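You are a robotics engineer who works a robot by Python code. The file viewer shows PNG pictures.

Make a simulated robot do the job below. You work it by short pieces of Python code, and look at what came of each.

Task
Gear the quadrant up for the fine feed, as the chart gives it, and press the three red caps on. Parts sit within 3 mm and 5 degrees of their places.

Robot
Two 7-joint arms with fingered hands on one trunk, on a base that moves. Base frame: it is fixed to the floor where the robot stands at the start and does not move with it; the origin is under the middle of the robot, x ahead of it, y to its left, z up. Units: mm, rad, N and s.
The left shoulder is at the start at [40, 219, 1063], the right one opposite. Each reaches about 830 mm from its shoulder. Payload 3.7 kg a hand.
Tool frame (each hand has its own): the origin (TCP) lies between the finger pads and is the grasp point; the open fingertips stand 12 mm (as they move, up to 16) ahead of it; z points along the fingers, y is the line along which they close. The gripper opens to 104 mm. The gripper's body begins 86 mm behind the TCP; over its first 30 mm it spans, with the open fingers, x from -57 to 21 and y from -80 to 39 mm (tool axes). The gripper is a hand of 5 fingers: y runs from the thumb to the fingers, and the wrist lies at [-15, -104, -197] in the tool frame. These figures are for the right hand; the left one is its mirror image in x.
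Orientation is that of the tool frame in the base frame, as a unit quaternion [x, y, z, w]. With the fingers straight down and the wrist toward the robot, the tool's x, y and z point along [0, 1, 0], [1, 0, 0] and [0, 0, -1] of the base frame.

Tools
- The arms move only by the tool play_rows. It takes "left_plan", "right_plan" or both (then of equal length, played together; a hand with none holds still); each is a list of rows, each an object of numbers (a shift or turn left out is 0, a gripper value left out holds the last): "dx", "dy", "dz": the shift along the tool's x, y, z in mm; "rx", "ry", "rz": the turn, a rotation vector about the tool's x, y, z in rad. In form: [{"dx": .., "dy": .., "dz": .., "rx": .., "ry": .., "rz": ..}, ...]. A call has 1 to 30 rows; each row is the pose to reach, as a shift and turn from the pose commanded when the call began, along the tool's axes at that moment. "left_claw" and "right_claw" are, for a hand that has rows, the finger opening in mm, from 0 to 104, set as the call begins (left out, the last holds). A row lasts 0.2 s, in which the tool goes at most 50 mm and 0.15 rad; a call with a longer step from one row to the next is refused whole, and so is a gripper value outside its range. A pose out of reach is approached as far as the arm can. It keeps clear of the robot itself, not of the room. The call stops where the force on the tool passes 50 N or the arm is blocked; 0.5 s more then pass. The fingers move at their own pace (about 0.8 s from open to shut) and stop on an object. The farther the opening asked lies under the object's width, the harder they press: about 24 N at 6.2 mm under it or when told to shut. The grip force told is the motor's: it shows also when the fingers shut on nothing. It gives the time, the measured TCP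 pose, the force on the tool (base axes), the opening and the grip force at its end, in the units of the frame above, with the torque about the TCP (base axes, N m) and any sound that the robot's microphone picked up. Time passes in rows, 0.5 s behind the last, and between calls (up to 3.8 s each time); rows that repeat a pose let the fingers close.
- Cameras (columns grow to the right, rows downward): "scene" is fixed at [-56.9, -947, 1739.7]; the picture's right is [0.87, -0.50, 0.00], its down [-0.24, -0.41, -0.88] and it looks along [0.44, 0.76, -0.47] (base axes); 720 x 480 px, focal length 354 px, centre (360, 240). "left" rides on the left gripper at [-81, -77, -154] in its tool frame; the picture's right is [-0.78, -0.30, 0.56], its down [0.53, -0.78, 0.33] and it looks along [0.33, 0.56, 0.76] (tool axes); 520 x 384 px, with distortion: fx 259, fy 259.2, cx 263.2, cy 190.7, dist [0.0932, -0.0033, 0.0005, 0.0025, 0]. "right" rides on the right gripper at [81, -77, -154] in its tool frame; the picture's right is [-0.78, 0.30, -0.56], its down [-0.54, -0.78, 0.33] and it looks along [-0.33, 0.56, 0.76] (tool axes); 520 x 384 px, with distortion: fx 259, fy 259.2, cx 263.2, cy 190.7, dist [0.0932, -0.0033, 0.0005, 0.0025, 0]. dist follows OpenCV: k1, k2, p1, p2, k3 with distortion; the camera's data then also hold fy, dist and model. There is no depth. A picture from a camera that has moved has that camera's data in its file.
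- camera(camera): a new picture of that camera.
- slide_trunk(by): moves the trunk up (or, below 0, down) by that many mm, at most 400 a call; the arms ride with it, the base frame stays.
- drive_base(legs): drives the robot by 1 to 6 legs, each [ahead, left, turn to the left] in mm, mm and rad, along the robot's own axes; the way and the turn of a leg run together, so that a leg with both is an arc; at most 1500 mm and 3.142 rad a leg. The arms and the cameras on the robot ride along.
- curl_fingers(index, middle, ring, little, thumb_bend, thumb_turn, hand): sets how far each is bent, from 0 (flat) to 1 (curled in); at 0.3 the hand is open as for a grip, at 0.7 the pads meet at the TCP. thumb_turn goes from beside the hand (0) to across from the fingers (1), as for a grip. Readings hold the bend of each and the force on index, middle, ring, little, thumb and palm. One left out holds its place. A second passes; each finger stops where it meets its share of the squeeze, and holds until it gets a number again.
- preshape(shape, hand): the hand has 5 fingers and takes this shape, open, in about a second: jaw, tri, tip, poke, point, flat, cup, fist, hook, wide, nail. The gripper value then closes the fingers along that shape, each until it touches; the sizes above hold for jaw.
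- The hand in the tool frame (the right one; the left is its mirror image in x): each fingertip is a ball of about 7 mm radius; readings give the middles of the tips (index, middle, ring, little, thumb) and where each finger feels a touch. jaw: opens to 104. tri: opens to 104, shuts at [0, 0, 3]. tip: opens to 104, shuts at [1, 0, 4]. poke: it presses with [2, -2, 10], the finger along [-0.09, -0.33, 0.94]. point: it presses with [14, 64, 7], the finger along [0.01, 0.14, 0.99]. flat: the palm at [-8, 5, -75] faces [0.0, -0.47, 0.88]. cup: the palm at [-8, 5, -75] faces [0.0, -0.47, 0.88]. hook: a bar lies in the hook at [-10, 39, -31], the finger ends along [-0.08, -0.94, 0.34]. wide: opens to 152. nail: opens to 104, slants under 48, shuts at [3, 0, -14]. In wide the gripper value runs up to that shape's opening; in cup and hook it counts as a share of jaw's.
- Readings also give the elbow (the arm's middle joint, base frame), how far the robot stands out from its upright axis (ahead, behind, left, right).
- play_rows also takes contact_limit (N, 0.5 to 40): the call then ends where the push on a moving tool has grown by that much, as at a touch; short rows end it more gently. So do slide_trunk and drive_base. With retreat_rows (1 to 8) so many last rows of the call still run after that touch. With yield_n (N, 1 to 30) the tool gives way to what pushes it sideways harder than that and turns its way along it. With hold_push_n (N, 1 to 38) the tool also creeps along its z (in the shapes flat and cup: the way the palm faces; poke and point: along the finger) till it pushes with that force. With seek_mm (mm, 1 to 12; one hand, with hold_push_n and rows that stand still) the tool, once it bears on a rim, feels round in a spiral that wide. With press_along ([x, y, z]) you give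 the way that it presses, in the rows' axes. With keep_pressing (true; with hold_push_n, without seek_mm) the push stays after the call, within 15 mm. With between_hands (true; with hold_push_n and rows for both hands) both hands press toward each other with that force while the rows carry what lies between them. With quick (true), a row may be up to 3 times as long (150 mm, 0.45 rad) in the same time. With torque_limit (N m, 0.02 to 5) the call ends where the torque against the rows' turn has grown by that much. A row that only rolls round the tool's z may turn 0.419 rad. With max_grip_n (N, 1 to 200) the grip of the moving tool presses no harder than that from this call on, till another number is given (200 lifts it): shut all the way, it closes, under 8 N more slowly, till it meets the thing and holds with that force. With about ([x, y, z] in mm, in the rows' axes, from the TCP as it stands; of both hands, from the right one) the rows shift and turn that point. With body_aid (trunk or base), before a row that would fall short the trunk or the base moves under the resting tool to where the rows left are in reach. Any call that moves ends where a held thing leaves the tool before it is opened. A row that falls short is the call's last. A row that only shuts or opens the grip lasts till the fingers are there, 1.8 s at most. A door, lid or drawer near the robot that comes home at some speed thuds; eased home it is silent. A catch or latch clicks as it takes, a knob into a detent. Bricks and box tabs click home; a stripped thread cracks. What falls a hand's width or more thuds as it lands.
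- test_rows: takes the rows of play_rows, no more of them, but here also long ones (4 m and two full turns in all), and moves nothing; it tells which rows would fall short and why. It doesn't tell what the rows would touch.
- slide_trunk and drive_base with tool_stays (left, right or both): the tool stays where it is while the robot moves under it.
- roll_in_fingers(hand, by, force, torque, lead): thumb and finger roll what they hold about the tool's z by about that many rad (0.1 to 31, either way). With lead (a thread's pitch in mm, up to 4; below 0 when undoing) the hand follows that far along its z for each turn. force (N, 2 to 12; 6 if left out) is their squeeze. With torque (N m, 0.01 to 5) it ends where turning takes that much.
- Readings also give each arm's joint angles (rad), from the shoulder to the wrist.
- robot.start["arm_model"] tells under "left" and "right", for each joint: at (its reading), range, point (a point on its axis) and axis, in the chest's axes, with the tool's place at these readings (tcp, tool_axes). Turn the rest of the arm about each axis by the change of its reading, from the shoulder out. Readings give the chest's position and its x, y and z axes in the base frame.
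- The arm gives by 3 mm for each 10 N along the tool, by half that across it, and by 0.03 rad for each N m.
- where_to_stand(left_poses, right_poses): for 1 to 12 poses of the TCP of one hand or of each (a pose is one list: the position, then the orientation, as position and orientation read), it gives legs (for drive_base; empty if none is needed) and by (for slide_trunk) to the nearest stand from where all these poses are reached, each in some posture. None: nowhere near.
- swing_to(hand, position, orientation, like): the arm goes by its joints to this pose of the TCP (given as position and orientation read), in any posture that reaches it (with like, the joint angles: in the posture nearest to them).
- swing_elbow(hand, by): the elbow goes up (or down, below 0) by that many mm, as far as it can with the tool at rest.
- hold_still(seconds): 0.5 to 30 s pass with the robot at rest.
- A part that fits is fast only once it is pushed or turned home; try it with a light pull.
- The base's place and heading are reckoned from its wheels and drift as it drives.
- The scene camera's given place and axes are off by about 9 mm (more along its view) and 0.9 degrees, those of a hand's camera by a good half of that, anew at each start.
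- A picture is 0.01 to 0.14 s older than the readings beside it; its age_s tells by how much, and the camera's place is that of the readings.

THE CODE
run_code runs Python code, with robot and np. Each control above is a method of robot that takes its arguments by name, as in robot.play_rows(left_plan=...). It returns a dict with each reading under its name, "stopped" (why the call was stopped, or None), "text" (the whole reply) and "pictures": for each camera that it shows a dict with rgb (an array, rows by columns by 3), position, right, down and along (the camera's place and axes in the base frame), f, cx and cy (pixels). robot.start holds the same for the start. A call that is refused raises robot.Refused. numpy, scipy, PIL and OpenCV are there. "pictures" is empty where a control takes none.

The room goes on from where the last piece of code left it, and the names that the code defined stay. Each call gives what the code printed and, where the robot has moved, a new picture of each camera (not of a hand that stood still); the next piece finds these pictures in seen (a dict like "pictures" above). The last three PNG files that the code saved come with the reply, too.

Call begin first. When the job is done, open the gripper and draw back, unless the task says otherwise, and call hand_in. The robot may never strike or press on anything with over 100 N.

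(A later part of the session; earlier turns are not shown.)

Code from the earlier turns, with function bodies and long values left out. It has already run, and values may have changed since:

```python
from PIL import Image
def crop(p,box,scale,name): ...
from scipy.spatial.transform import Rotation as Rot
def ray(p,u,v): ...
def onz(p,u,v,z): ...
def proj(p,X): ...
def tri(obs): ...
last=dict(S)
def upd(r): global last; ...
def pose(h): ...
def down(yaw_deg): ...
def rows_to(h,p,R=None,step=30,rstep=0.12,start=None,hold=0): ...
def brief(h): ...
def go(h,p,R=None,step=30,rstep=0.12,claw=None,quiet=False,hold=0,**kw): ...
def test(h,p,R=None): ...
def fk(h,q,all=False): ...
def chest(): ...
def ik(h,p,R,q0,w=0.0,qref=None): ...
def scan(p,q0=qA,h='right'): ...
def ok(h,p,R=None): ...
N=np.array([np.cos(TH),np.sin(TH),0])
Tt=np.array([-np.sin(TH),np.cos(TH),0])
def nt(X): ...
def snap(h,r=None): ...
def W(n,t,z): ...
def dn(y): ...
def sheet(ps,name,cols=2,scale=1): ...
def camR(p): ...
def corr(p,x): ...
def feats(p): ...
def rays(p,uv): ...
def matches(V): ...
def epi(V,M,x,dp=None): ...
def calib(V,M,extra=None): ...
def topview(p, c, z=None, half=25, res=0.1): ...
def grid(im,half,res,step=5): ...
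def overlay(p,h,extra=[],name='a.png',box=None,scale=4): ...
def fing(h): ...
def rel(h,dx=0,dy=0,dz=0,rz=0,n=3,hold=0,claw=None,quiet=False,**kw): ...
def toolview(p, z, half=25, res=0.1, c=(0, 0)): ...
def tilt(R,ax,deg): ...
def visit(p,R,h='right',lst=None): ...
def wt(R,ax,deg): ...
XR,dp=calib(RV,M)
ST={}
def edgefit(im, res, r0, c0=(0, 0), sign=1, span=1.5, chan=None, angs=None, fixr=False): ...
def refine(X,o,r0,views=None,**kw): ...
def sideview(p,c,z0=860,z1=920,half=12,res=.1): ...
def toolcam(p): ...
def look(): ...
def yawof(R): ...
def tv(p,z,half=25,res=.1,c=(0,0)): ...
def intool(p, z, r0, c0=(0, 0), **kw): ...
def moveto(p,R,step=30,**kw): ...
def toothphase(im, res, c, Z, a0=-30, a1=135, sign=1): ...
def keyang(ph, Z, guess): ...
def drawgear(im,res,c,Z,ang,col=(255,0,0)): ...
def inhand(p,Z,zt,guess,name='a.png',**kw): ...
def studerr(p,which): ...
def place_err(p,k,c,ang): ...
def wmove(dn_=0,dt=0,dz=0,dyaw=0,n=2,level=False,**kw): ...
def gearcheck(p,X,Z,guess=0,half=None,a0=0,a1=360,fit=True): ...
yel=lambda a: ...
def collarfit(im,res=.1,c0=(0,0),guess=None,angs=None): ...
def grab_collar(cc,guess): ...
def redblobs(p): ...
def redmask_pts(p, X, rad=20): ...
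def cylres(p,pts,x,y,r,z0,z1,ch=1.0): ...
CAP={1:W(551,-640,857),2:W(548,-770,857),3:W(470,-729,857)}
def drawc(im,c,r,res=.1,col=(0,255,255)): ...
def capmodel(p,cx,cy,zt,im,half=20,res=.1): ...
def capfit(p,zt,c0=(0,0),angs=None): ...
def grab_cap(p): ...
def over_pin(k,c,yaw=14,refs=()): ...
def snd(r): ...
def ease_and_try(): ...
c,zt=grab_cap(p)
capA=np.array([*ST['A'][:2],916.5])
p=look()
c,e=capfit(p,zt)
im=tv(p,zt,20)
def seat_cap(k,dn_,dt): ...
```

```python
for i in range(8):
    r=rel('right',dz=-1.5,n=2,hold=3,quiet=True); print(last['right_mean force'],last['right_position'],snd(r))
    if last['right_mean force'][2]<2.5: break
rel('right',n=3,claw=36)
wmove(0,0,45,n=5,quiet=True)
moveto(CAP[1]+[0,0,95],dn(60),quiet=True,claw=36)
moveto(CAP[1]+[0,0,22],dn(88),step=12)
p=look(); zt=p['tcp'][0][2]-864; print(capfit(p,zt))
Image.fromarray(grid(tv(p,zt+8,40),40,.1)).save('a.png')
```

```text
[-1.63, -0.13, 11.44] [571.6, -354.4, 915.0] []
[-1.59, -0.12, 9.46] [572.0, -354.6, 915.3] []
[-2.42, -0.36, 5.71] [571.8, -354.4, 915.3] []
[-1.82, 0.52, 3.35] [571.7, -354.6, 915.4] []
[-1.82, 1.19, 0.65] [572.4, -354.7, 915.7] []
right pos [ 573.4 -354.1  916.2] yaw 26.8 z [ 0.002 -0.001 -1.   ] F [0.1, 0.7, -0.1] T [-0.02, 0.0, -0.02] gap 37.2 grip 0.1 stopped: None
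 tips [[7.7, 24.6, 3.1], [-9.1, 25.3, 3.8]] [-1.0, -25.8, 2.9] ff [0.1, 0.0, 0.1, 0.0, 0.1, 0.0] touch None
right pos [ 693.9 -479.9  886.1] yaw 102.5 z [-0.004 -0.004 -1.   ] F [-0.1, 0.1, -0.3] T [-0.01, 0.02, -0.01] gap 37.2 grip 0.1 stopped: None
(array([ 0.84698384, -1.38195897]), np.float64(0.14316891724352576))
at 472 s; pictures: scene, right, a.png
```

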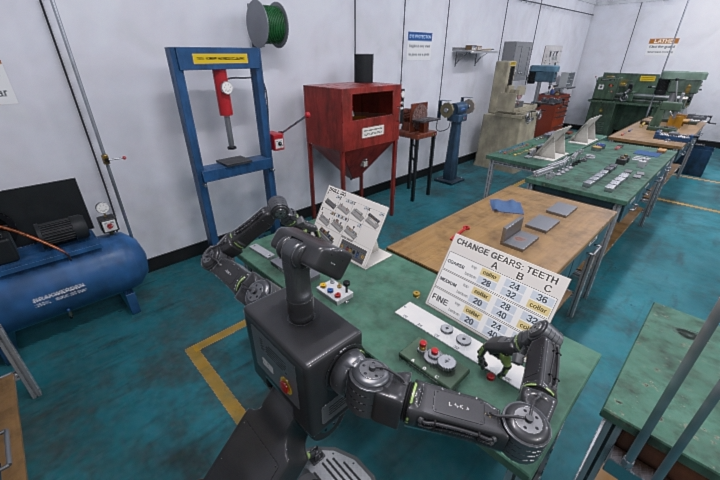

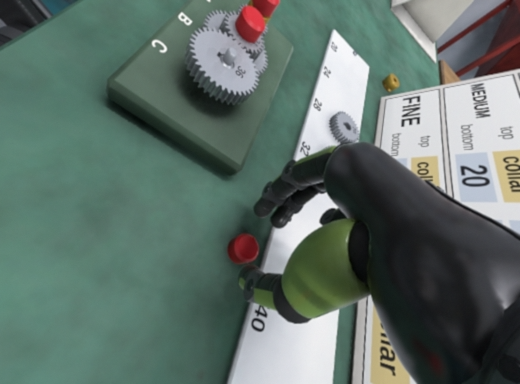

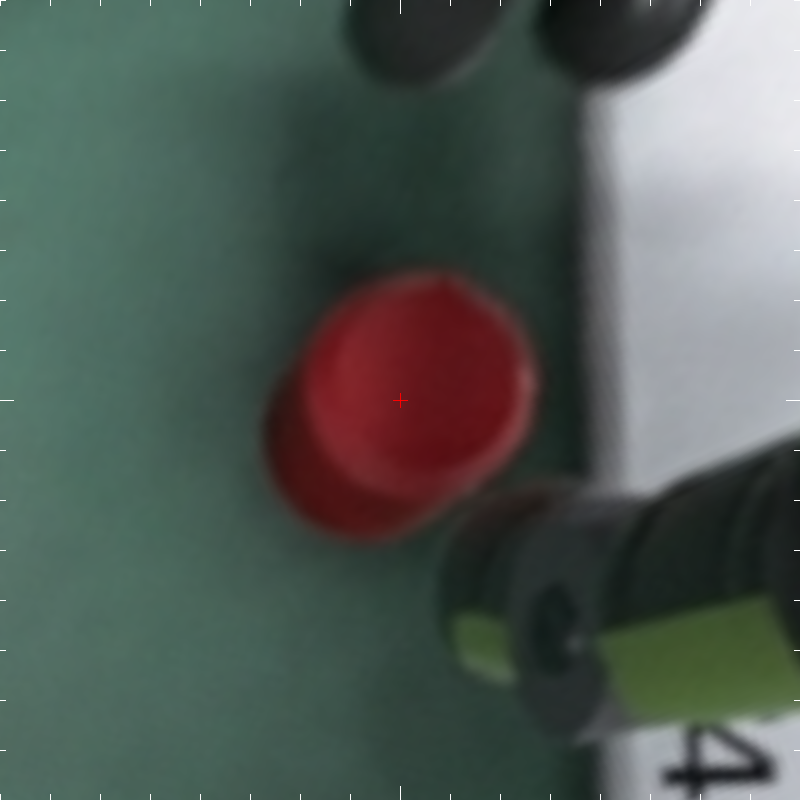

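```python
c,zt=grab_cap(p)
import shutil; shutil.copy('a.png','b.png')
p,d=over_pin('C',c,yaw=12)
c,e=capfit(p,zt); d=place_err(p,'C',c,-12)
im=tv(p,zt,20)
sheet([drawgear(topview(p,[*ST['C'][:2],901.5],half=20),.1,(0,0),36,-0.5),drawc(topview(p,capA,half=20),(0,0),9.4),drawc(topview(p,[*ST['B'][:2],916.5],half=20),(0,0),9.4),capmodel(p,c[0],c[1],zt,im)],'a.png',4,1)
```

```text
above [ 0.84698384 -1.38195897] 0.14316891724352576
right pos [ 693.1 -482.4  862.4] yaw 102.5 z [-0.004 -0.002 -1.   ] F [-0.5, -0.5, 0.6] T [-0.04, -0.01, 0.0] gap 36.9 grip 0.1 stopped: stopped in row 13 (right hand): the force on the tool changed by as much as was asked; the commanded pose now lies on the row's line, as far along as the tool got
 tips [[7.7, 24.6, 3.1], [-9.1, 25.3, 3.8]] [-1.0, -25.8, 2.9] ff [0.2, 0.2, 0.0, 0.0, 0.1, 0.1] touch None
[ 549.3 -640.8  862.1] 87.96804850156194
down -0.6634455450100631 [-0.74078709  0.87298055] 0.25004338313560837
right pos [ 692.8 -482.6  863.4] yaw 102.5 z [-0.004 -0.002 -1.   ] F [0.0, 0.2, -0.2] T [0.01, -0.03, 0.0] gap 16.7 grip 15.1 stopped: None
 tips [[9.3, 13.9, 2.6], [-10.1, 15.6, 3.0]] [1.4, -14.4, 2.4] ff [6.0, 7.6, 0.1, 0.0, 13.8, 0.1] touch [[5.5, 11.1, 2.4], [-6.3, 10.7, 2.6], None, None, [-0.4, -8.4, 1.9]]
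right pos [ 692.8 -481.5  878.1] yaw 102.5 z [-0.004 -0.002 -1.   ] F [-0.3, 0.5, -0.5] T [0.01, -0.01, 0.01] gap 16.4 grip 13.6 stopped: None
 tips [[8.4, 13.6, 3.1], [-7.9, 14.9, 2.7]] [-0.1, -13.4, 2.0] ff [6.3, 8.6, 0.0, 0.1, 12.6, 0.0] touch [[5.5, 11.3, 3.0], [-5.5, 11.5, 2.9], None, None, [0.2, -9.2, 3.0]]
held [-0.60853304  1.12800891] 0.501656229485727
z 953.7  need dn 0.57 dt 0.36  key now 0.09  tilt [0.39 0.23]
z 935.2  need dn 0.55 dt 0.77  key now 0.25  tilt [-0.05 -0.23]
[]
(array([-1.1410711 ,  1.97532437]), np.float64(0.36244180602865317))
z 935.2  need dn -0.39 dt 1.11  key now 0.25  tilt [-0.05 -0.23]
at 487 s; pictures: scene, right, b.png, a.png
```

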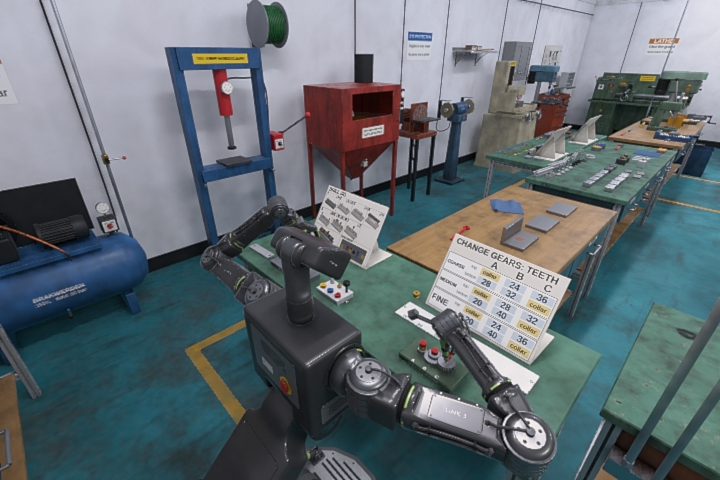

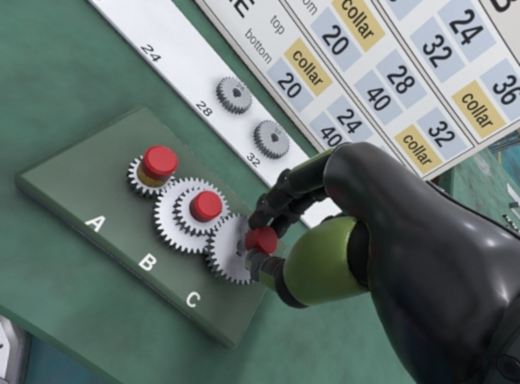

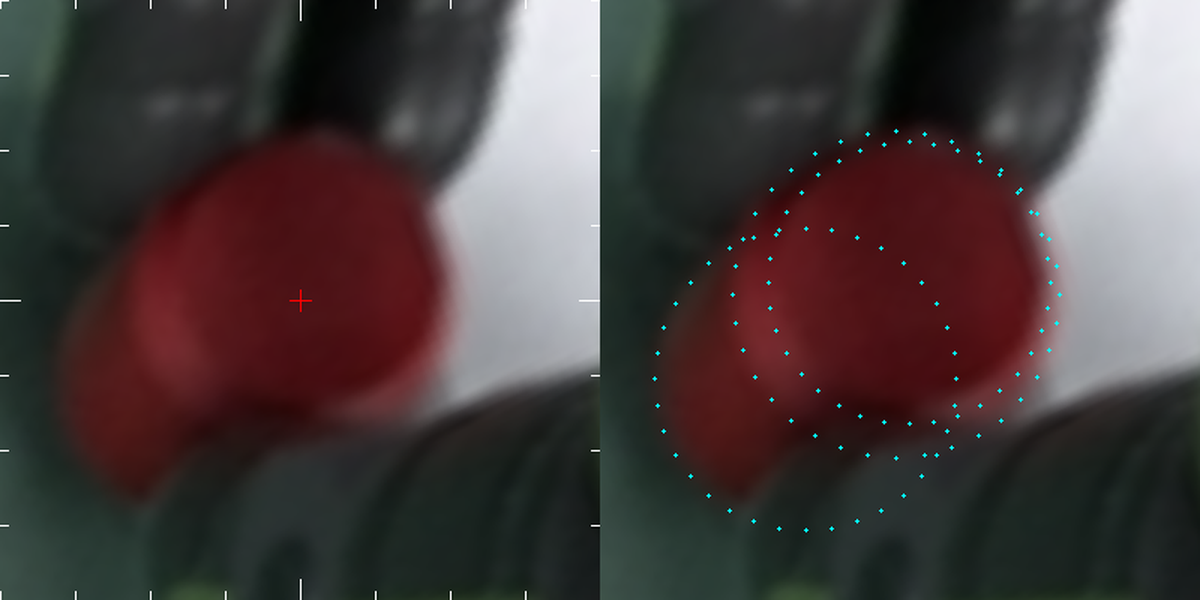

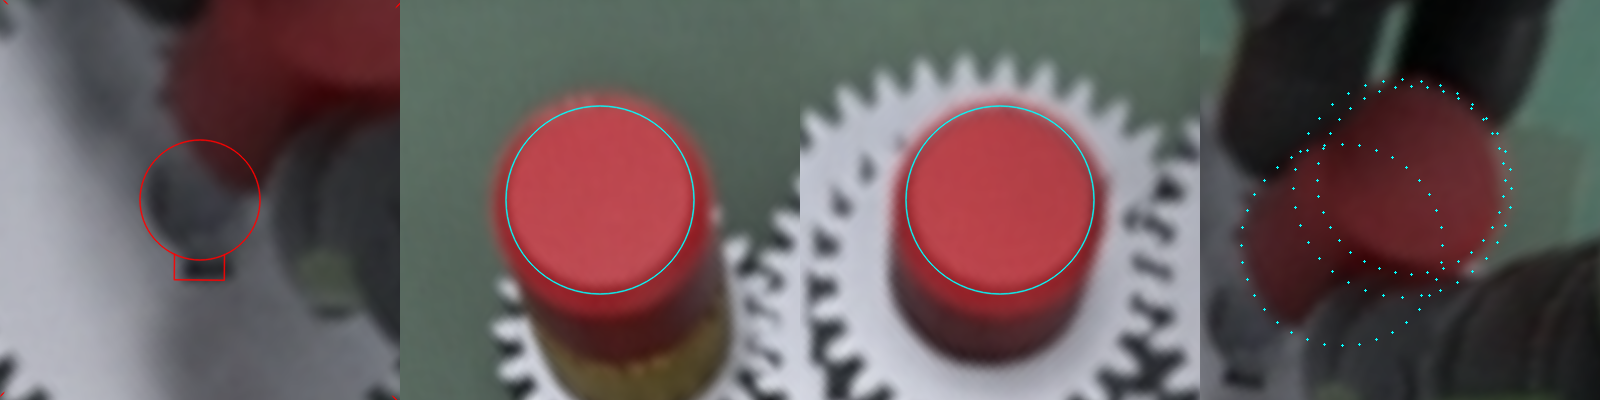

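```python
wmove(-0.2,0.7,-3,0,n=2,quiet=True)
p=look(); c,e=capfit(p,zt); d=place_err(p,'C',c,-12)
r=wmove(np.clip(d[0]-0.3,-.5,.5),np.clip(d[1]-0.2,-.5,.5),914-p['tcp'][0][2],0,n=28,contact_limit=4); print(snd(r))
p=look(); place_err(p,'C',c,-12)
im=tv(p,zt,20); sheet([im,capmodel(p,c[0],c[1],zt,im)],'a.png',2,1.5)
```

```text
z 932.4  need dn -0.29 dt -0.09  key now 0.12  tilt [-0.06 -0.27]
right pos [ 582.5 -398.1  918.3] yaw 26.7 z [ 0.001 -0.006 -1.   ] F [1.0, -1.3, 0.5] T [0.0, -0.03, -0.03] gap 16.7 grip 4.6 stopped: stopped in row 28 (right hand): the force on the tool changed by as much as was asked; the commanded pose now lies on the row's line, as far along as the tool got
 tips [[8.1, 12.7, 3.2], [-9.0, 15.2, 4.0]] [0.3, -14.8, 4.1] ff [0.4, 4.2, 0.0, 0.1, 3.5, 0.0] touch [[6.2, 10.0, 3.4], [-6.8, 11.1, 4.0], None, None, [0.1, -8.9, 3.1]]
[]
z 917.7  need dn -0.17 dt -0.27  key now 0.06  tilt [-0.04 -0.28]
at 494 s; pictures: scene, right, a.png
```

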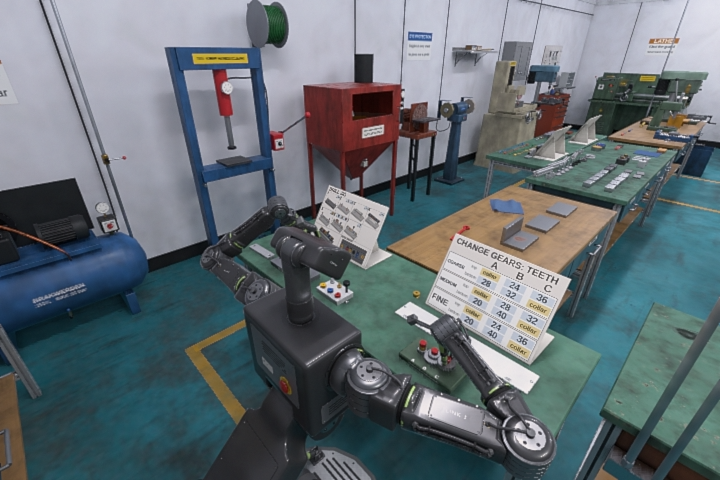

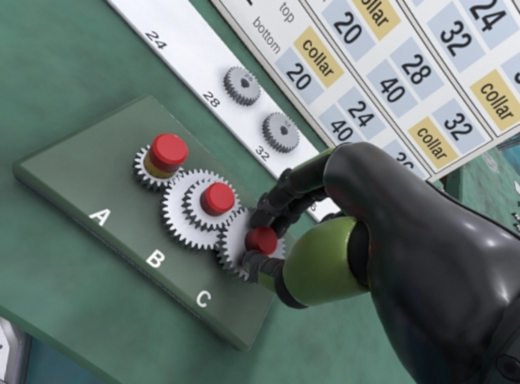

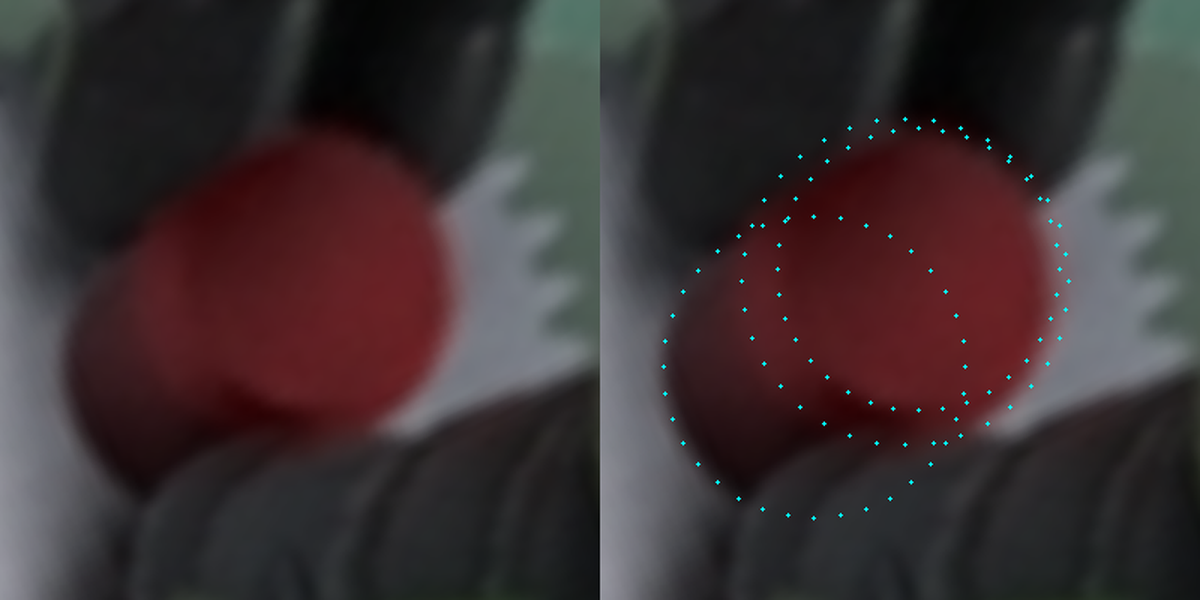

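```python
rel('right',n=3,claw=36,quiet=True)
wmove(0,0,55,n=5,quiet=True)
r=upd(robot.preshape(shape='poke',hand='right')); print(last['right_fingertips'])
tip=np.array(last['right_fingertips'][0]); print(tip)
R=dn(12); off=np.array([2,-2,0.])
tgt=ST['C']-R.apply(off); tgt[2]=936
moveto(tgt,R,step=10)
p=look(); t,R=p['tcp']; tipw=t+R.apply(last['right_fingertips'][0]); print(nt(tipw),nt(ST['C']),last['right_fingertips'])
overlay(p,'right',[[*ST['C'][:2],916.5]],box=(160,140,360,330))
```

```text
[[1.3, 3.7, 3.8], [-9.7, -3.9, -44.8], [-25.3, -6.5, -49.3], [-38.5, -8.9, -55.0], [9.5, 1.3, -36.7]]
[1.3 3.7 3.8]
right pos [ 587.  -400.2  935.7] yaw 26.7 z [ 0.001 -0.006 -1.   ] F [-0.5, 0.0, 0.5] T [0.0, 0.01, 0.0] gap 0.4 grip 0.1 stopped: None
[ 466.9 -533.8  932.9] [ 465.3 -532.8  913.3] [[1.8, 0.1, 3.0], [-8.2, -3.2, -47.2], [-24.7, -7.6, -54.7], [-36.2, -7.6, -61.7], [6.0, -2.9, -41.3]]
at 501 s; pictures: scene, right, a.png
```

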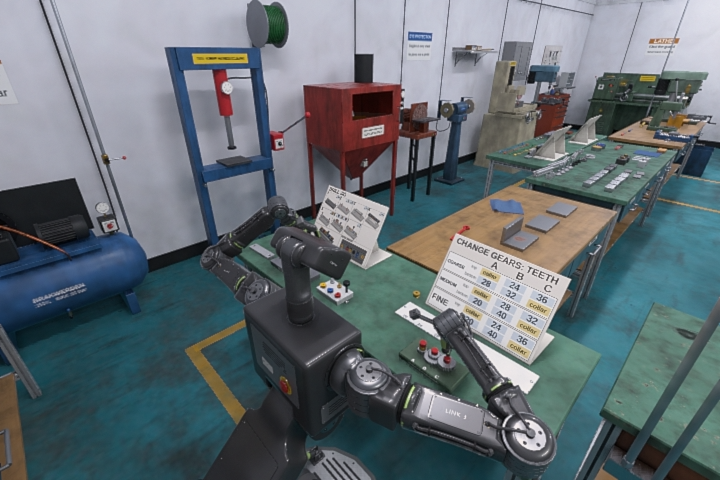

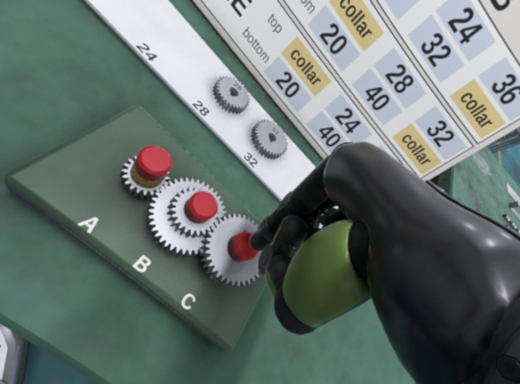

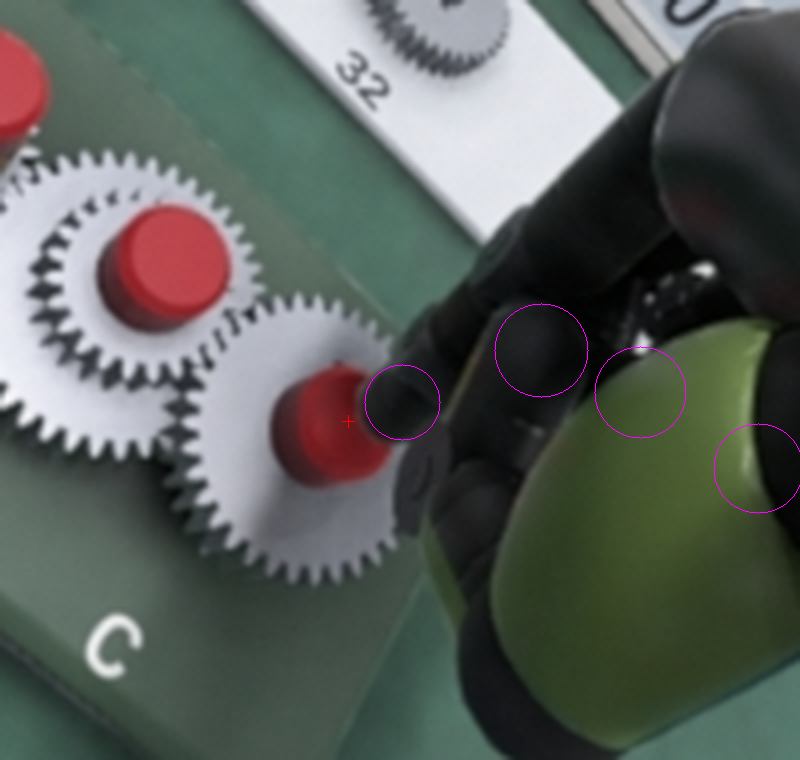

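```python
def press(k,fmax=22):
    p=look(); t,R=p['tcp']; tipw=t+R.apply([1.8,-0.5,3]); d=ST[k]-tipw
    wmove(d@N,d@Tt,932-t[2],0,n=2,quiet=True)
    r=wmove(0,0,-9,0,n=12,contact_limit=2.5); print(snd(r))
    got=bool(snd(r))
    for i in range(14):
        r=rel('right',dz=1.2,n=2,hold=3,quiet=True)
        print('z',last['right_position'][2],last.get('right_mean force'),last['right_fingertips'][0],last.get('right_touch',[None])[0],snd(r),last['stopped'])
        if got or last['right_mean force'][2]>fmax: break
        got=bool(snd(r))
    r=wmove(0,0,20,0,n=6,quiet=True); print(snd(r))
    return got
print(press('C'))
```

```text
right pos [ 584.7 -399.7  930.3] yaw 26.7 z [-0.007 -0.    -1.   ] F [-0.1, -0.1, 1.3] T [0.01, 0.01, -0.02] gap 0.4 grip 0.1 stopped: stopped in row 5 (right hand): the force on the tool changed by as much as was asked; the commanded pose now lies on the row's line, as far along as the tool got
 tips [[3.1, 1.0, 2.8], [-8.2, -3.2, -47.2]] [6.0, -2.9, -41.3] ff [1.3, 0.0, 0.1, 0.0, 0.0, 0.1] touch [[4.4, 4.4, 11.2], None, None, None, None]
[]
z 930.0 [0.13, -0.59, 3.58] [1.7, 0.1, 3.1] [4.5, 2.6, 11.5] [] None
z 929.9 [0.35, -1.39, 5.53] [1.7, 0.1, 3.1] [4.7, 2.8, 11.4] [] None
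z 929.9 [0.56, -0.32, 7.04] [1.7, 0.1, 3.1] [5.2, 2.7, 11.8] [] None
z 930.1 [0.25, -0.76, 9.03] [1.3, 0.6, 1.4] [4.4, 1.5, 11.1] [] None
z 925.0 [1.77, 0.59, 4.37] [4.3, -10.4, -2.1] [4.4, 1.5, 11.1] [] None
z 925.7 [-8.93, -1.36, 6.21] [4.3, -9.3, -0.2] [0.9, -6.5, 6.8] [] None
z 926.3 [-13.01, -3.77, 11.61] [3.3, -5.7, 0.6] [-0.1, -3.5, 8.0] [] None
z 926.4 [-16.79, -4.18, 14.82] [2.8, -6.1, 0.8] [0.5, -4.8, 8.9] [] None
z 926.2 [-16.52, -5.3, 18.57] [2.9, -5.0, 1.1] [0.0, -4.1, 7.4] [] None
z 926.2 [-15.04, -4.9, 20.56] [2.9, -5.0, 1.1] [-0.6, -5.2, 7.6] [] None
z 926.1 [-15.23, -5.9, 22.27] [3.1, -5.8, 0.2] [-0.7, -5.0, 7.9] [] None
[]
False
at 519 s; pictures: scene
```

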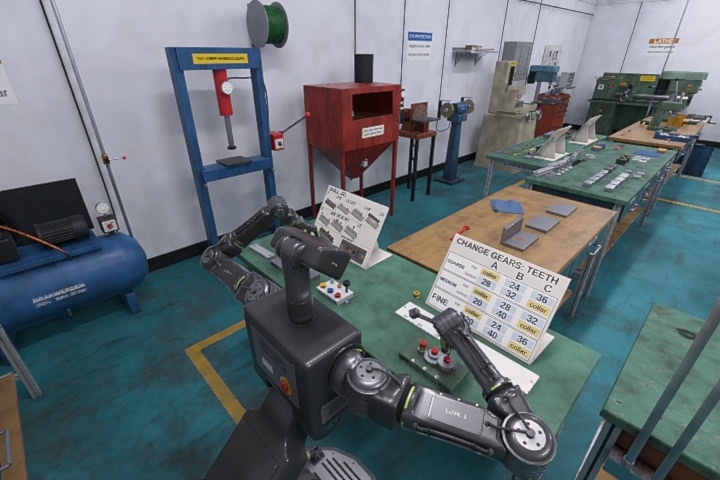

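```python
wmove(0,0,30,n=3,quiet=True)
V=[]
V.append(visit(W(505,-570,965),dn(20)))
V.append(visit(W(520,-570,965),wt(dn(25),Tt,-25)))
V=[corr(q,XR) for q in V]
sheet([sideview(V[1],np.array([*ST[k][:2],0]),865,930,half=20) for k in 'ABC'],'a.png',3)
sheet([drawc(topview(V[0],[*ST[k][:2],917],half=20),(0,0),9.4) for k in 'ABC'],'b.png',3)
```

```text
right pos [ 632.7 -425.   964.2] yaw 34.5 z [ 0.01   0.002 -1.   ] F [0.3, -0.8, -0.1] T [0.02, -0.01, -0.01] gap 0.4 grip 0.0 stopped: None
    [1.573, 1.288, -1.265, 2.206, 1.398, -1.267, 0.588] [ 225.6 -833.1 1087.2]
right pos [ 646.1 -417.8  965.6] yaw 41.8 z [ 0.41   0.105 -0.906] F [-0.8, 0.2, -0.7] T [0.0, 0.0, -0.02] gap 0.4 grip 0.0 stopped: None
    [1.417, 1.477, -1.293, 2.423, 0.908, -0.862, 0.686] [ 166.3 -849.3 1079.7]
at 522 s; pictures: scene, right, a.png, b.png
```

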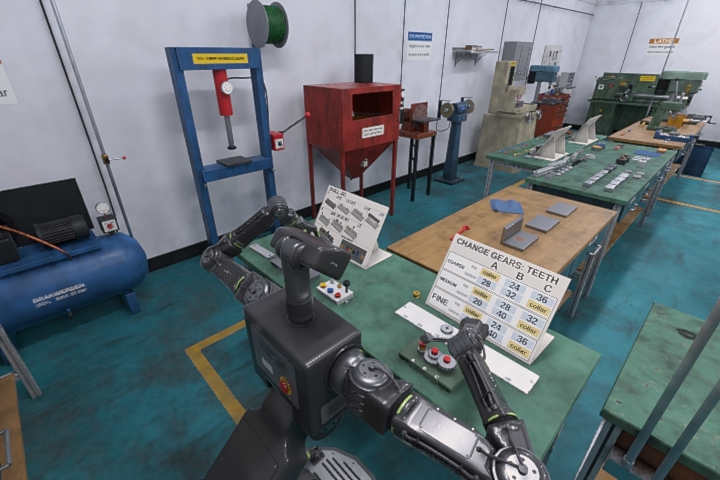

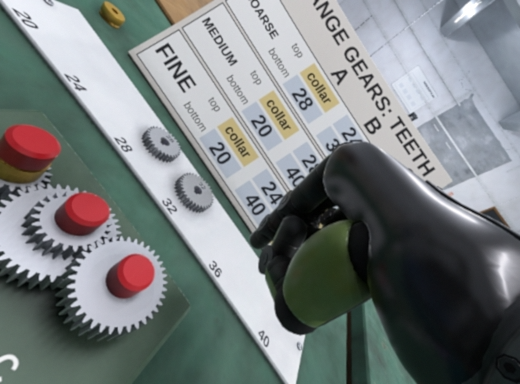

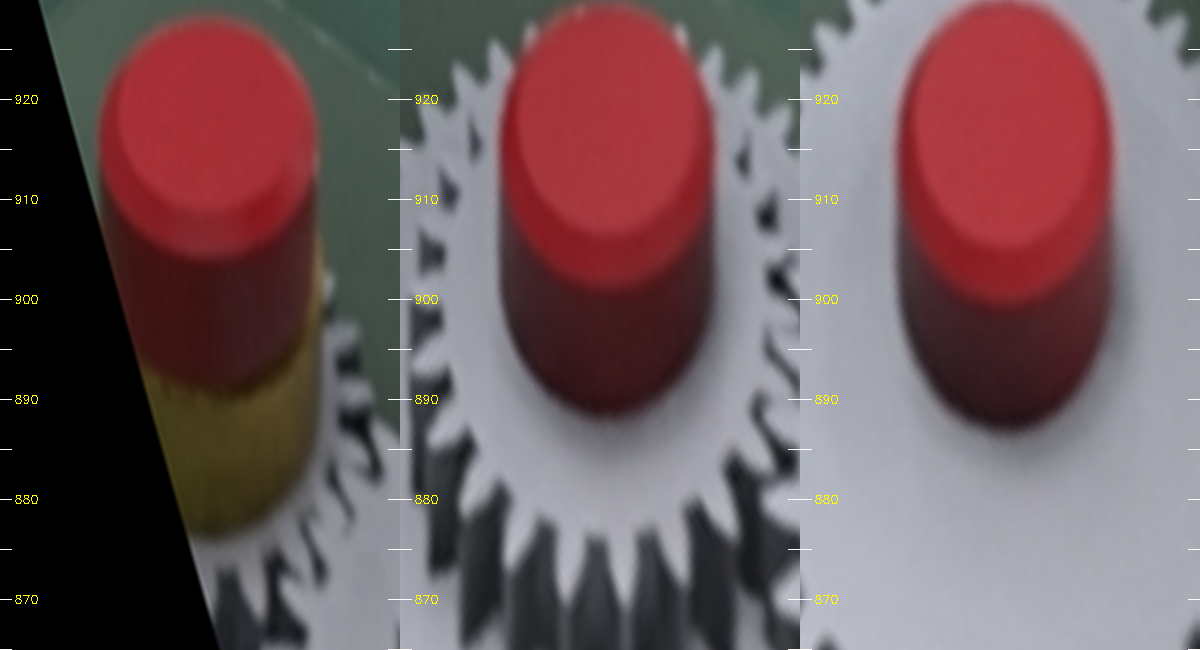

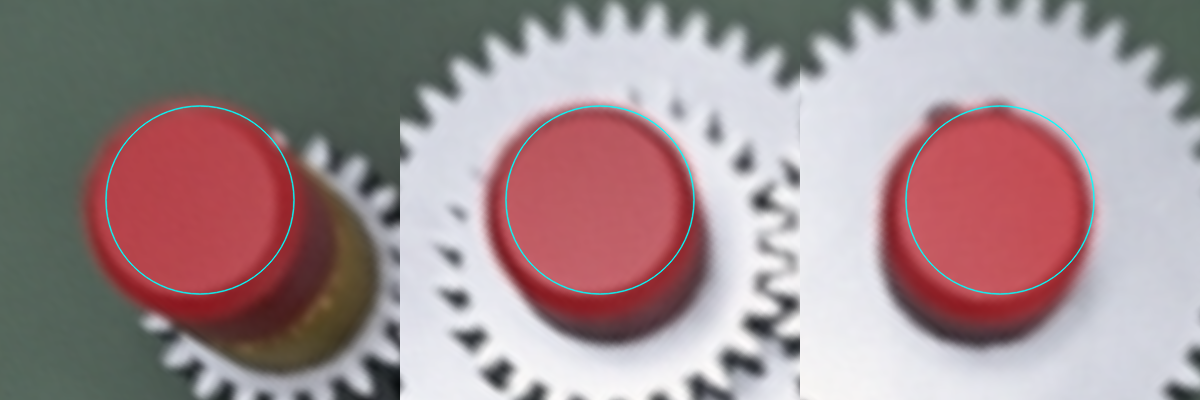

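```python
f=np.array([-0.09,-0.33,0.94]); f/=np.linalg.norm(f)
ax=np.cross(f,[0,0,1]); Rp=Rot.from_rotvec(ax/np.linalg.norm(ax)*np.arccos(f[2]))   # maps f to z
def pokeR(y): return dn(y)*Rp
R=pokeR(45); print(R.apply(f))
PT_=np.array([2,-2,10.])
def poke_at(k,h,R): return np.array([*ST[k][:2],918+h])-R.apply(PT_)
moveto(poke_at('C',45,R),R); print(last['right_joint angles'])
moveto(poke_at('C',10,R),R,step=10)
p=look(); t,Rm=p['tcp']; print(last['right_fingertips'],nt(t+Rm.apply(last['right_fingertips'][0])),nt(ST['C']))
overlay(p,'right',[[*ST['C'][:2],917.5]],box=(160,140,360,330))
```

```text
[ 8.34895293e-17  2.75225794e-16 -1.00000000e+00]
right pos [ 585.9 -402.8  973. ] yaw 58.6 z [ 0.084  0.332 -0.939] F [-0.3, 0.3, -0.3] T [0.05, -0.02, 0.02] gap 0.4 grip 0.0 stopped: None
[1.426, 1.562, -1.258, 2.285, 1.871, -0.724, -0.112]
right pos [ 586.1 -400.9  939.4] yaw 58.8 z [ 0.089  0.331 -0.939] F [-0.6, -0.3, 0.1] T [0.02, 0.02, -0.01] gap 0.4 grip 0.0 stopped: None
[[2.0, 1.3, 2.7], [-8.2, -3.2, -47.2], [-24.7, -7.6, -54.7], [-36.2, -7.6, -61.7], [6.2, -3.8, -40.4]] [ 466.7 -533.2  936.7] [ 465.3 -532.8  913.3]
at 525 s; pictures: scene, right, a.png
```

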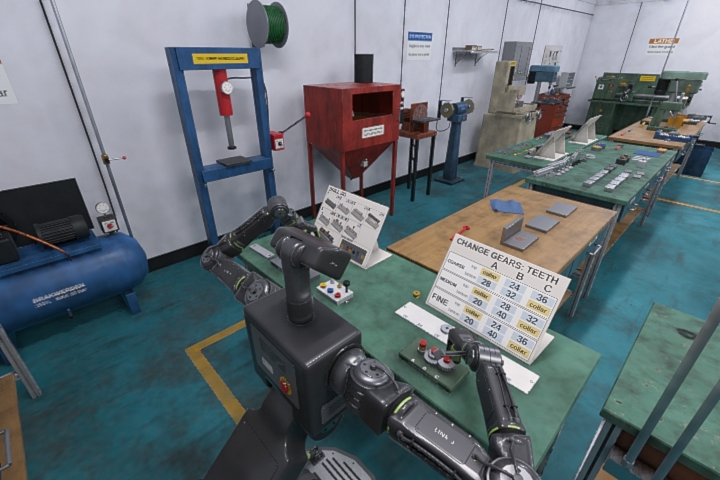

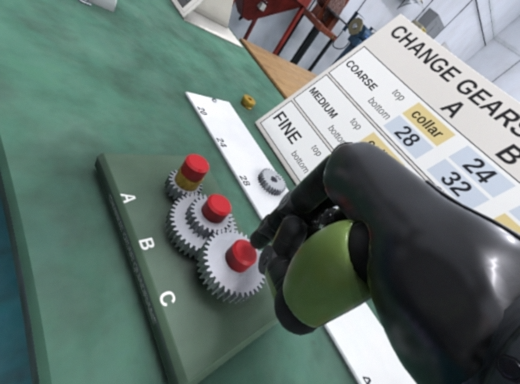

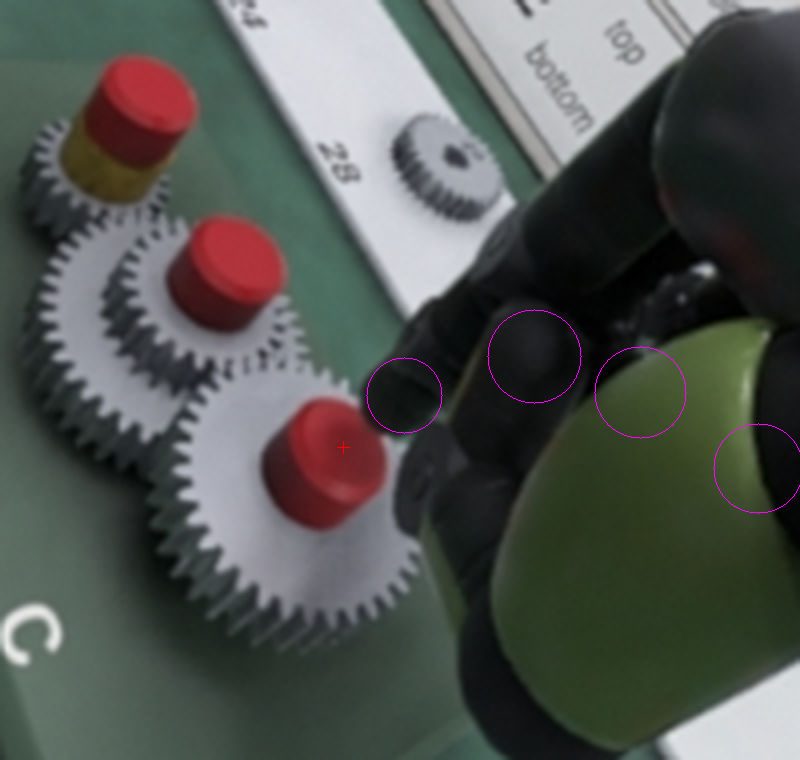

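```python
def press2(k,fmax=22):
    p=look(); t,R=p['tcp']; tipw=t+R.apply([3,-1.5,10]); d=ST[k]-tipw
    wmove(d@N,d@Tt,922.5-tipw[2],0,n=2,quiet=True)
    r=wmove(0,0,-9,0,n=12,contact_limit=2.5); print(snd(r))
    got=bool(snd(r))
    for i in range(16):
        r=wmove(0,0,-1.0,n=2,hold=3,quiet=True); F=np.array(last['right_mean force'])
        t,R=pose('right'); tc=last.get('right_touch',[None])[0]
        print('z',t[2],F,last['right_fingertips'][0],tc,None if tc is None else nt(t+R.apply(tc))-nt(ST[k]),snd(r),last['stopped'])
        if got or F[2]>fmax or np.hypot(*F[:2])>6 or last['right_fingertips'][0][1]<-4: break
        got=bool(snd(r))
    r=wmove(0,0,22,0,n=8,quiet=True); print(snd(r))
    return got
print(press2('C'))
```

```text
right pos [ 587.4 -401.5  928. ] yaw 58.7 z [ 0.092  0.33  -0.939] F [-0.3, 0.8, 2.7] T [0.03, 0.01, -0.03] gap 0.4 grip 0.0 stopped: stopped in row 8 (right hand): the force on the tool changed by as much as was asked; the commanded pose now lies on the row's line, as far along as the tool got
 tips [[2.0, 1.3, 2.7], [-8.2, -3.2, -47.2]] [6.2, -3.8, -40.4] ff [1.8, 0.0, 0.0, 0.0, 0.0, 0.0] touch [[2.4, 1.9, 10.3], None, None, None, None]
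[]
z 928.1 [ 0.53 -0.31  3.58] [2.3, 0.3, 3.5] [1.6, 1.6, 10.5] [3.7 1.2 5.6] [] None
z 928.2 [-0.42 -2.17  5.86] [2.3, 0.3, 3.5] [1.8, 1.7, 9.8] [3.3 0.9 6.4] [] None
z 928.2 [-0.58 -2.11  5.25] [2.6, 1.1, 3.5] [2.8, 2.8, 9.8] [2.8 2.2 6.9] [] None
z 928.0 [-1.19 -1.11  8.16] [1.5, 3.6, 3.7] [2.5, 5.1, 10.5] [5.6 4.3 6.8] [] None
z 928.6 [0.58 1.35 8.41] [1.2, 2.2, 3.3] [1.7, 4.3, 10.8] [7.  4.5 6.8] [] None
z 927.9 [ 3.18  3.25 10.34] [2.6, -4.6, 0.2] [3.8, -3.9, 8.1] [-0.2  0.3  6. ] [] None
[]
False
at 538 s; pictures: scene, right
```

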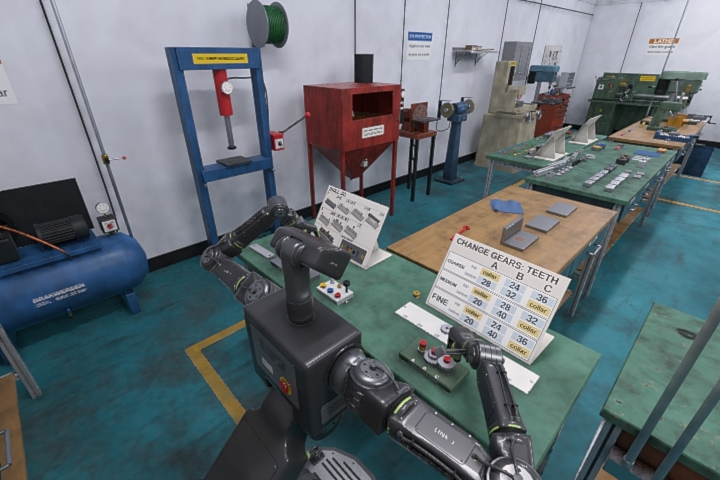

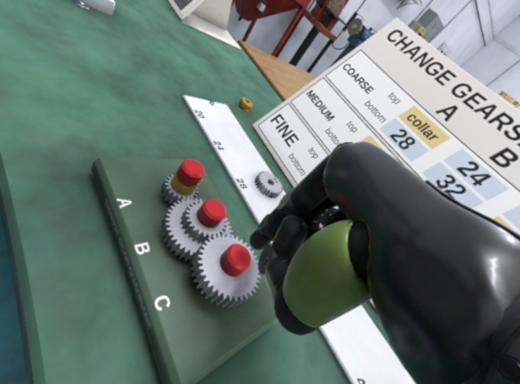

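```python
wmove(0,0,25,n=2,quiet=True)
moveto(np.array([*ST['C'][:2],965]),dn(14),quiet=True)
r=upd(robot.preshape(shape='tri',hand='right')); rel('right',n=4,claw=34,quiet=True)
def regrip(k,z=917.5,yaw=14):
    R=dn(yaw); c=np.array([-0.6,1.4]); tgt=ST[k]-R.apply([*c,0]); tgt[2]=940
    moveto(tgt,R,step=12,quiet=True)
    p=look(); d=place_err(p,k,c,-yaw); print('cap seen at',capfit(p,p['tcp'][0][2]-917.5))
    wmove(d[0]-0.4,d[1],z-p['tcp'][0][2],0,n=8,level=True,contact_limit=3)
    p=look(); d=place_err(p,k,c,-yaw); print('cap seen at',capfit(p,p['tcp'][0][2]-917.5))
    r=rel('right',n=3,claw=21,quiet=True); print(snd(r))
    r=rel('right',n=5,claw=12); print(snd(r),last.get('right_mean force'))
regrip('C')
for i in range(5):
    r=rel('right',dz=-0.7,n=2,hold=3,quiet=True)
    print(last['right_position'],last.get('right_mean force'),snd(r))
    if last['right_mean force'][2]<-2: break
p=look(); print(p['tcp'][0][2],capfit(p,0))
```

```text
z 940.8  need dn 1.55 dt 0.73  key now -0.05  tilt [-0.19  0.25]
cap seen at (array([-1.08697569,  2.15968341]), np.float64(0.38588112831282206))
right pos [ 583.4 -397.9  917.3] yaw 28.7 z [ 0.003 -0.002 -1.   ] F [-0.5, -0.2, -0.1] T [0.0, 0.02, 0.0] gap 30.7 grip 0.0 stopped: None
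 tips [[7.7, 24.2, 4.4], [-7.9, 24.1, 3.5]] [-0.4, -23.8, 2.9] ff [0.0, 0.0, 0.0, 0.1, 0.1, 0.0] touch None
z 917.3  need dn -0.20 dt -0.61  key now 0.01  tilt [ 0.15 -0.17]
cap seen at (array([-1.72779623,  0.31581572]), np.float64(0.45288394190451164))
[]
right pos [ 583.  -398.   917.7] yaw 28.7 z [ 0.003 -0.002 -1.   ] F [-1.8, -1.3, -0.3] T [-0.01, 0.01, -0.02] gap 15.5 grip 14.2 stopped: None
 tips [[8.0, 13.1, 2.8], [-9.5, 15.0, 3.0]] [0.6, -14.5, 2.9] ff [4.3, 6.0, 0.0, 0.0, 12.0, 0.0] touch [[5.2, 9.4, 3.1], [-8.0, 10.4, 3.3], None, None, [0.6, -9.2, 3.4]]
[] [-1.56, -0.3, 0.14]
[583.0, -398.0, 917.5] [-1.91, -0.47, 0.03] []
[583.0, -398.1, 917.6] [-2.63, -0.2, -0.86] []
[581.8, -398.4, 919.3] [-1.27, -0.79, -3.59] []
918.4326047346833 (array([-1.65295588,  0.46525167]), np.float64(0.3457694592168936))
at 552 s; pictures: scene, right
```

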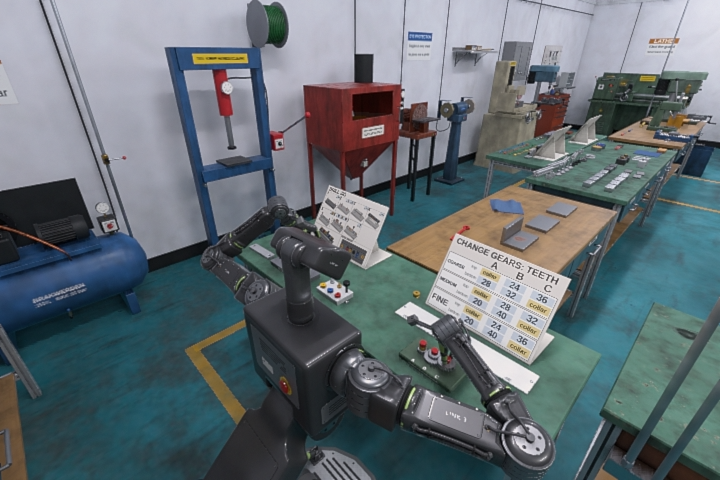

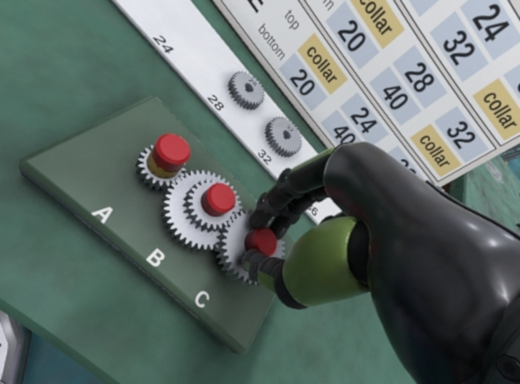

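```python
def pushgrip(fmax=16,n=14):
    got=False
    for i in range(n):
        F=np.array(last['right_mean force']); lat=np.clip(F[:2]*0.12,-0.3,0.3)
        r=wmove(lat@N[:2],lat@Tt[:2],-1.0,n=2,hold=3,quiet=True); s=snd(r); F=last['right_mean force']; ff=last['right_finger forces']; tc=last.get('right_touch')
        p=look(); s+=snd(last)
        print('z %.1f'%p['tcp'][0][2],F,capfit(p,0)[0].round(2),ff[:2],ff[4],[x[2] for x in tc if x],s)
        if got or F[2]>fmax or p['tcp'][0][2]<915.3: break
        got=bool(s)
    return got
print(pushgrip())
```

```text
z 918.2 [-2.37, -0.62, -2.07] [-1.57  0.65] [4.7, 6.3] 13.3 [2.9, 2.2, 3.1] []
z 918.3 [-0.94, -1.01, -0.14] [-2.27  0.57] [4.6, 7.5] 13.3 [2.2, 2.7, 3.4] []
z 918.1 [0.2, 0.36, 0.63] [-2.53  1.13] [7.6, 10.2] 15.5 [3.0, 3.0, 3.6] []
z 918.1 [0.88, 0.08, 2.98] [-2.68  1.23] [6.5, 9.9] 13.5 [3.2, 2.8, 2.1] []
z 917.2 [-0.81, 0.34, 4.82] [-2.78  1.19] [7.9, 10.0] 15.1 [2.8, 3.4, 3.2] []
z 917.1 [-0.56, 0.37, 6.38] [-2.9   1.33] [7.0, 10.3] 15.9 [3.4, 2.8, 2.7] []
z 917.0 [-0.52, -0.76, 6.39] [-2.64  1.32] [7.2, 10.1] 16.1 [3.0, 2.6, 1.7] []
z 915.8 [0.33, -1.41, 9.05] [-2.7   1.58] [8.1, 10.6] 16.6 [3.4, 3.2, 2.9] []
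z 915.8 [0.06, -0.16, 10.49] [-3.53  1.64] [7.6, 9.3] 16.6 [2.8, 3.3, 4.7] []
z 915.7 [-0.58, -0.06, 12.74] [-3.42  1.37] [7.5, 8.9] 18.5 [2.7, 3.2, 3.9] []
z 915.6 [-0.71, -0.39, 14.84] [-3.61  1.63] [7.4, 9.0] 20.3 [2.8, 2.8, 5.4] []
z 916.1 [-1.29, -0.79, 16.84] [-3.8   1.46] [7.5, 9.2] 22.2 [3.3, 2.9, 4.8] []
False
at 566 s; pictures: scene
```

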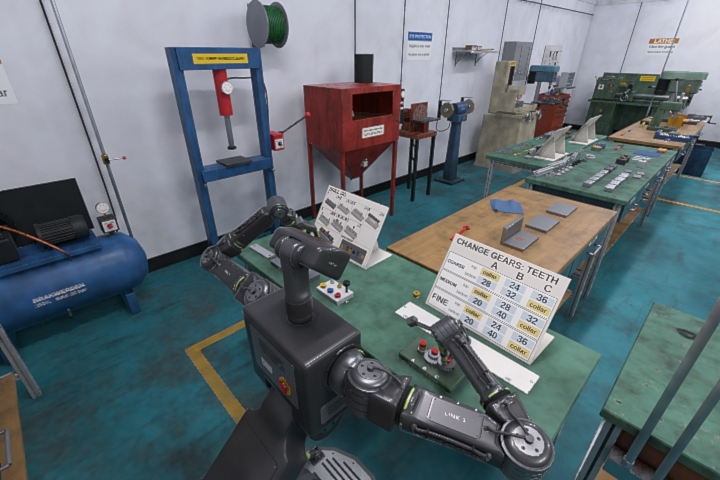

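```python
def pulltest(fmin=-5,n=22):
    for i in range(n):
        F=np.array(last['right_mean force']); lat=np.clip(F[:2]*0.12,-0.3,0.3)
        r=wmove(lat@N[:2],lat@Tt[:2],1.6 if F[2]>4 else 0.8,n=2,hold=3,quiet=True); s=snd(r); F=last['right_mean force']; ff=last['right_finger forces']
        p=look(); s+=snd(last)
        print('z %.1f'%p['tcp'][0][2],F,capfit(p,0)[0].round(2),ff[:2],ff[4],s)
        if F[2]<fmin or p['tcp'][0][2]>920.5: break
pulltest()
```

```text
z 916.3 [-1.14, -0.31, 13.35] [-3.81  1.31] [7.3, 9.2] 19.3 []
z 916.3 [-1.27, 0.14, 11.0] [-3.8   1.68] [7.1, 8.4] 17.9 []
z 915.3 [-0.72, 0.44, 8.82] [-3.61  1.72] [7.2, 8.6] 17.1 []
z 915.5 [-0.3, 0.91, 4.77] [-3.52  1.45] [7.2, 8.4] 14.8 []
z 916.8 [1.24, 0.65, 3.13] [-3.09  1.71] [7.7, 8.5] 13.3 []
z 916.8 [2.02, 0.32, 1.32] [-2.81  1.51] [8.4, 9.9] 14.8 []
z 917.1 [2.11, 1.13, 0.07] [-2.55  1.45] [8.3, 9.4] 14.2 []
z 917.7 [-0.27, 0.51, -0.23] [-2.01  0.9 ] [6.9, 7.1] 9.9 []
z 917.8 [1.05, 1.72, -2.23] [-2.17  0.88] [6.8, 7.5] 9.8 []
z 918.2 [0.08, 0.2, -3.88] [-2.04  0.34] [5.8, 6.6] 9.7 []
z 919.0 [0.04, 0.11, -5.23] [-1.54  0.65] [5.7, 7.3] 10.5 []
at 579 s; pictures: scene
```

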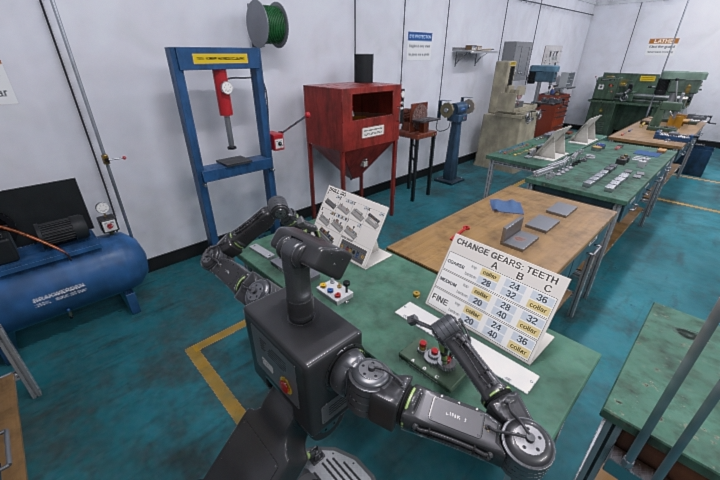

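```python
r=wmove(0,0,-2.5,n=2,hold=2,quiet=True); print(last['right_mean force'],snd(r))
r=rel('right',n=3,claw=34,quiet=True); print(snd(r))
wmove(0,0,35,n=5,quiet=True)
regrip('B',z=917.8)
pulltest(n=8)
```

```text
[0.25, 0.69, -1.98] []
[]
z 940.2  need dn 0.75 dt -0.29  key now -0.06  tilt [ 0.1  -0.03]
cap seen at (array([-0.51702952,  1.7551516 ]), np.float64(0.29604884990327296))
right pos [ 572.  -355.5  917.6] yaw 28.7 z [-0.005 -0.001 -1.   ] F [0.3, 0.2, 0.4] T [-0.04, -0.03, 0.01] gap 34.9 grip 0.2 stopped: None
 tips [[8.9, 23.6, 4.3], [-8.2, 24.0, 4.1]] [0.1, -25.1, 3.3] ff [0.0, 0.0, 0.1, 0.1, 0.0, 0.0] touch None
z 917.3  need dn 0.29 dt 0.53  key now -0.03  tilt [-0.32  0.08]
cap seen at (array([-0.5642646 ,  1.77936349]), np.float64(0.383374520862378))
[]
right pos [ 571.7 -355.5  918.6] yaw 28.7 z [-0.004  0.    -1.   ] F [-0.4, -0.2, 0.3] T [0.0, 0.01, 0.03] gap 17.4 grip 15.6 stopped: None
 tips [[8.5, 15.7, 2.8], [-9.4, 13.5, 2.7]] [-0.8, -13.4, 2.1] ff [7.2, 5.3, 0.0, 0.0, 13.4, 0.1] touch [[6.6, 10.9, 2.8], [-6.2, 10.8, 3.8], None, None, [-0.2, -7.7, 1.8]]
[] [-0.13, -0.54, 0.06]
z 918.6 [0.48, 0.14, 0.15] [0.61 1.9 ] [8.2, 7.0] 14.2 []
z 918.4 [-0.1, -1.07, -2.2] [0.93 2.1 ] [7.9, 7.5] 15.6 []
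z 918.4 [0.24, -1.25, -2.68] [0.96 2.  ] [7.6, 7.4] 15.6 []
z 918.7 [0.06, -1.42, -5.09] [1.43 0.63] [7.6, 6.4] 13.3 []
at 594 s; pictures: scene, right
```

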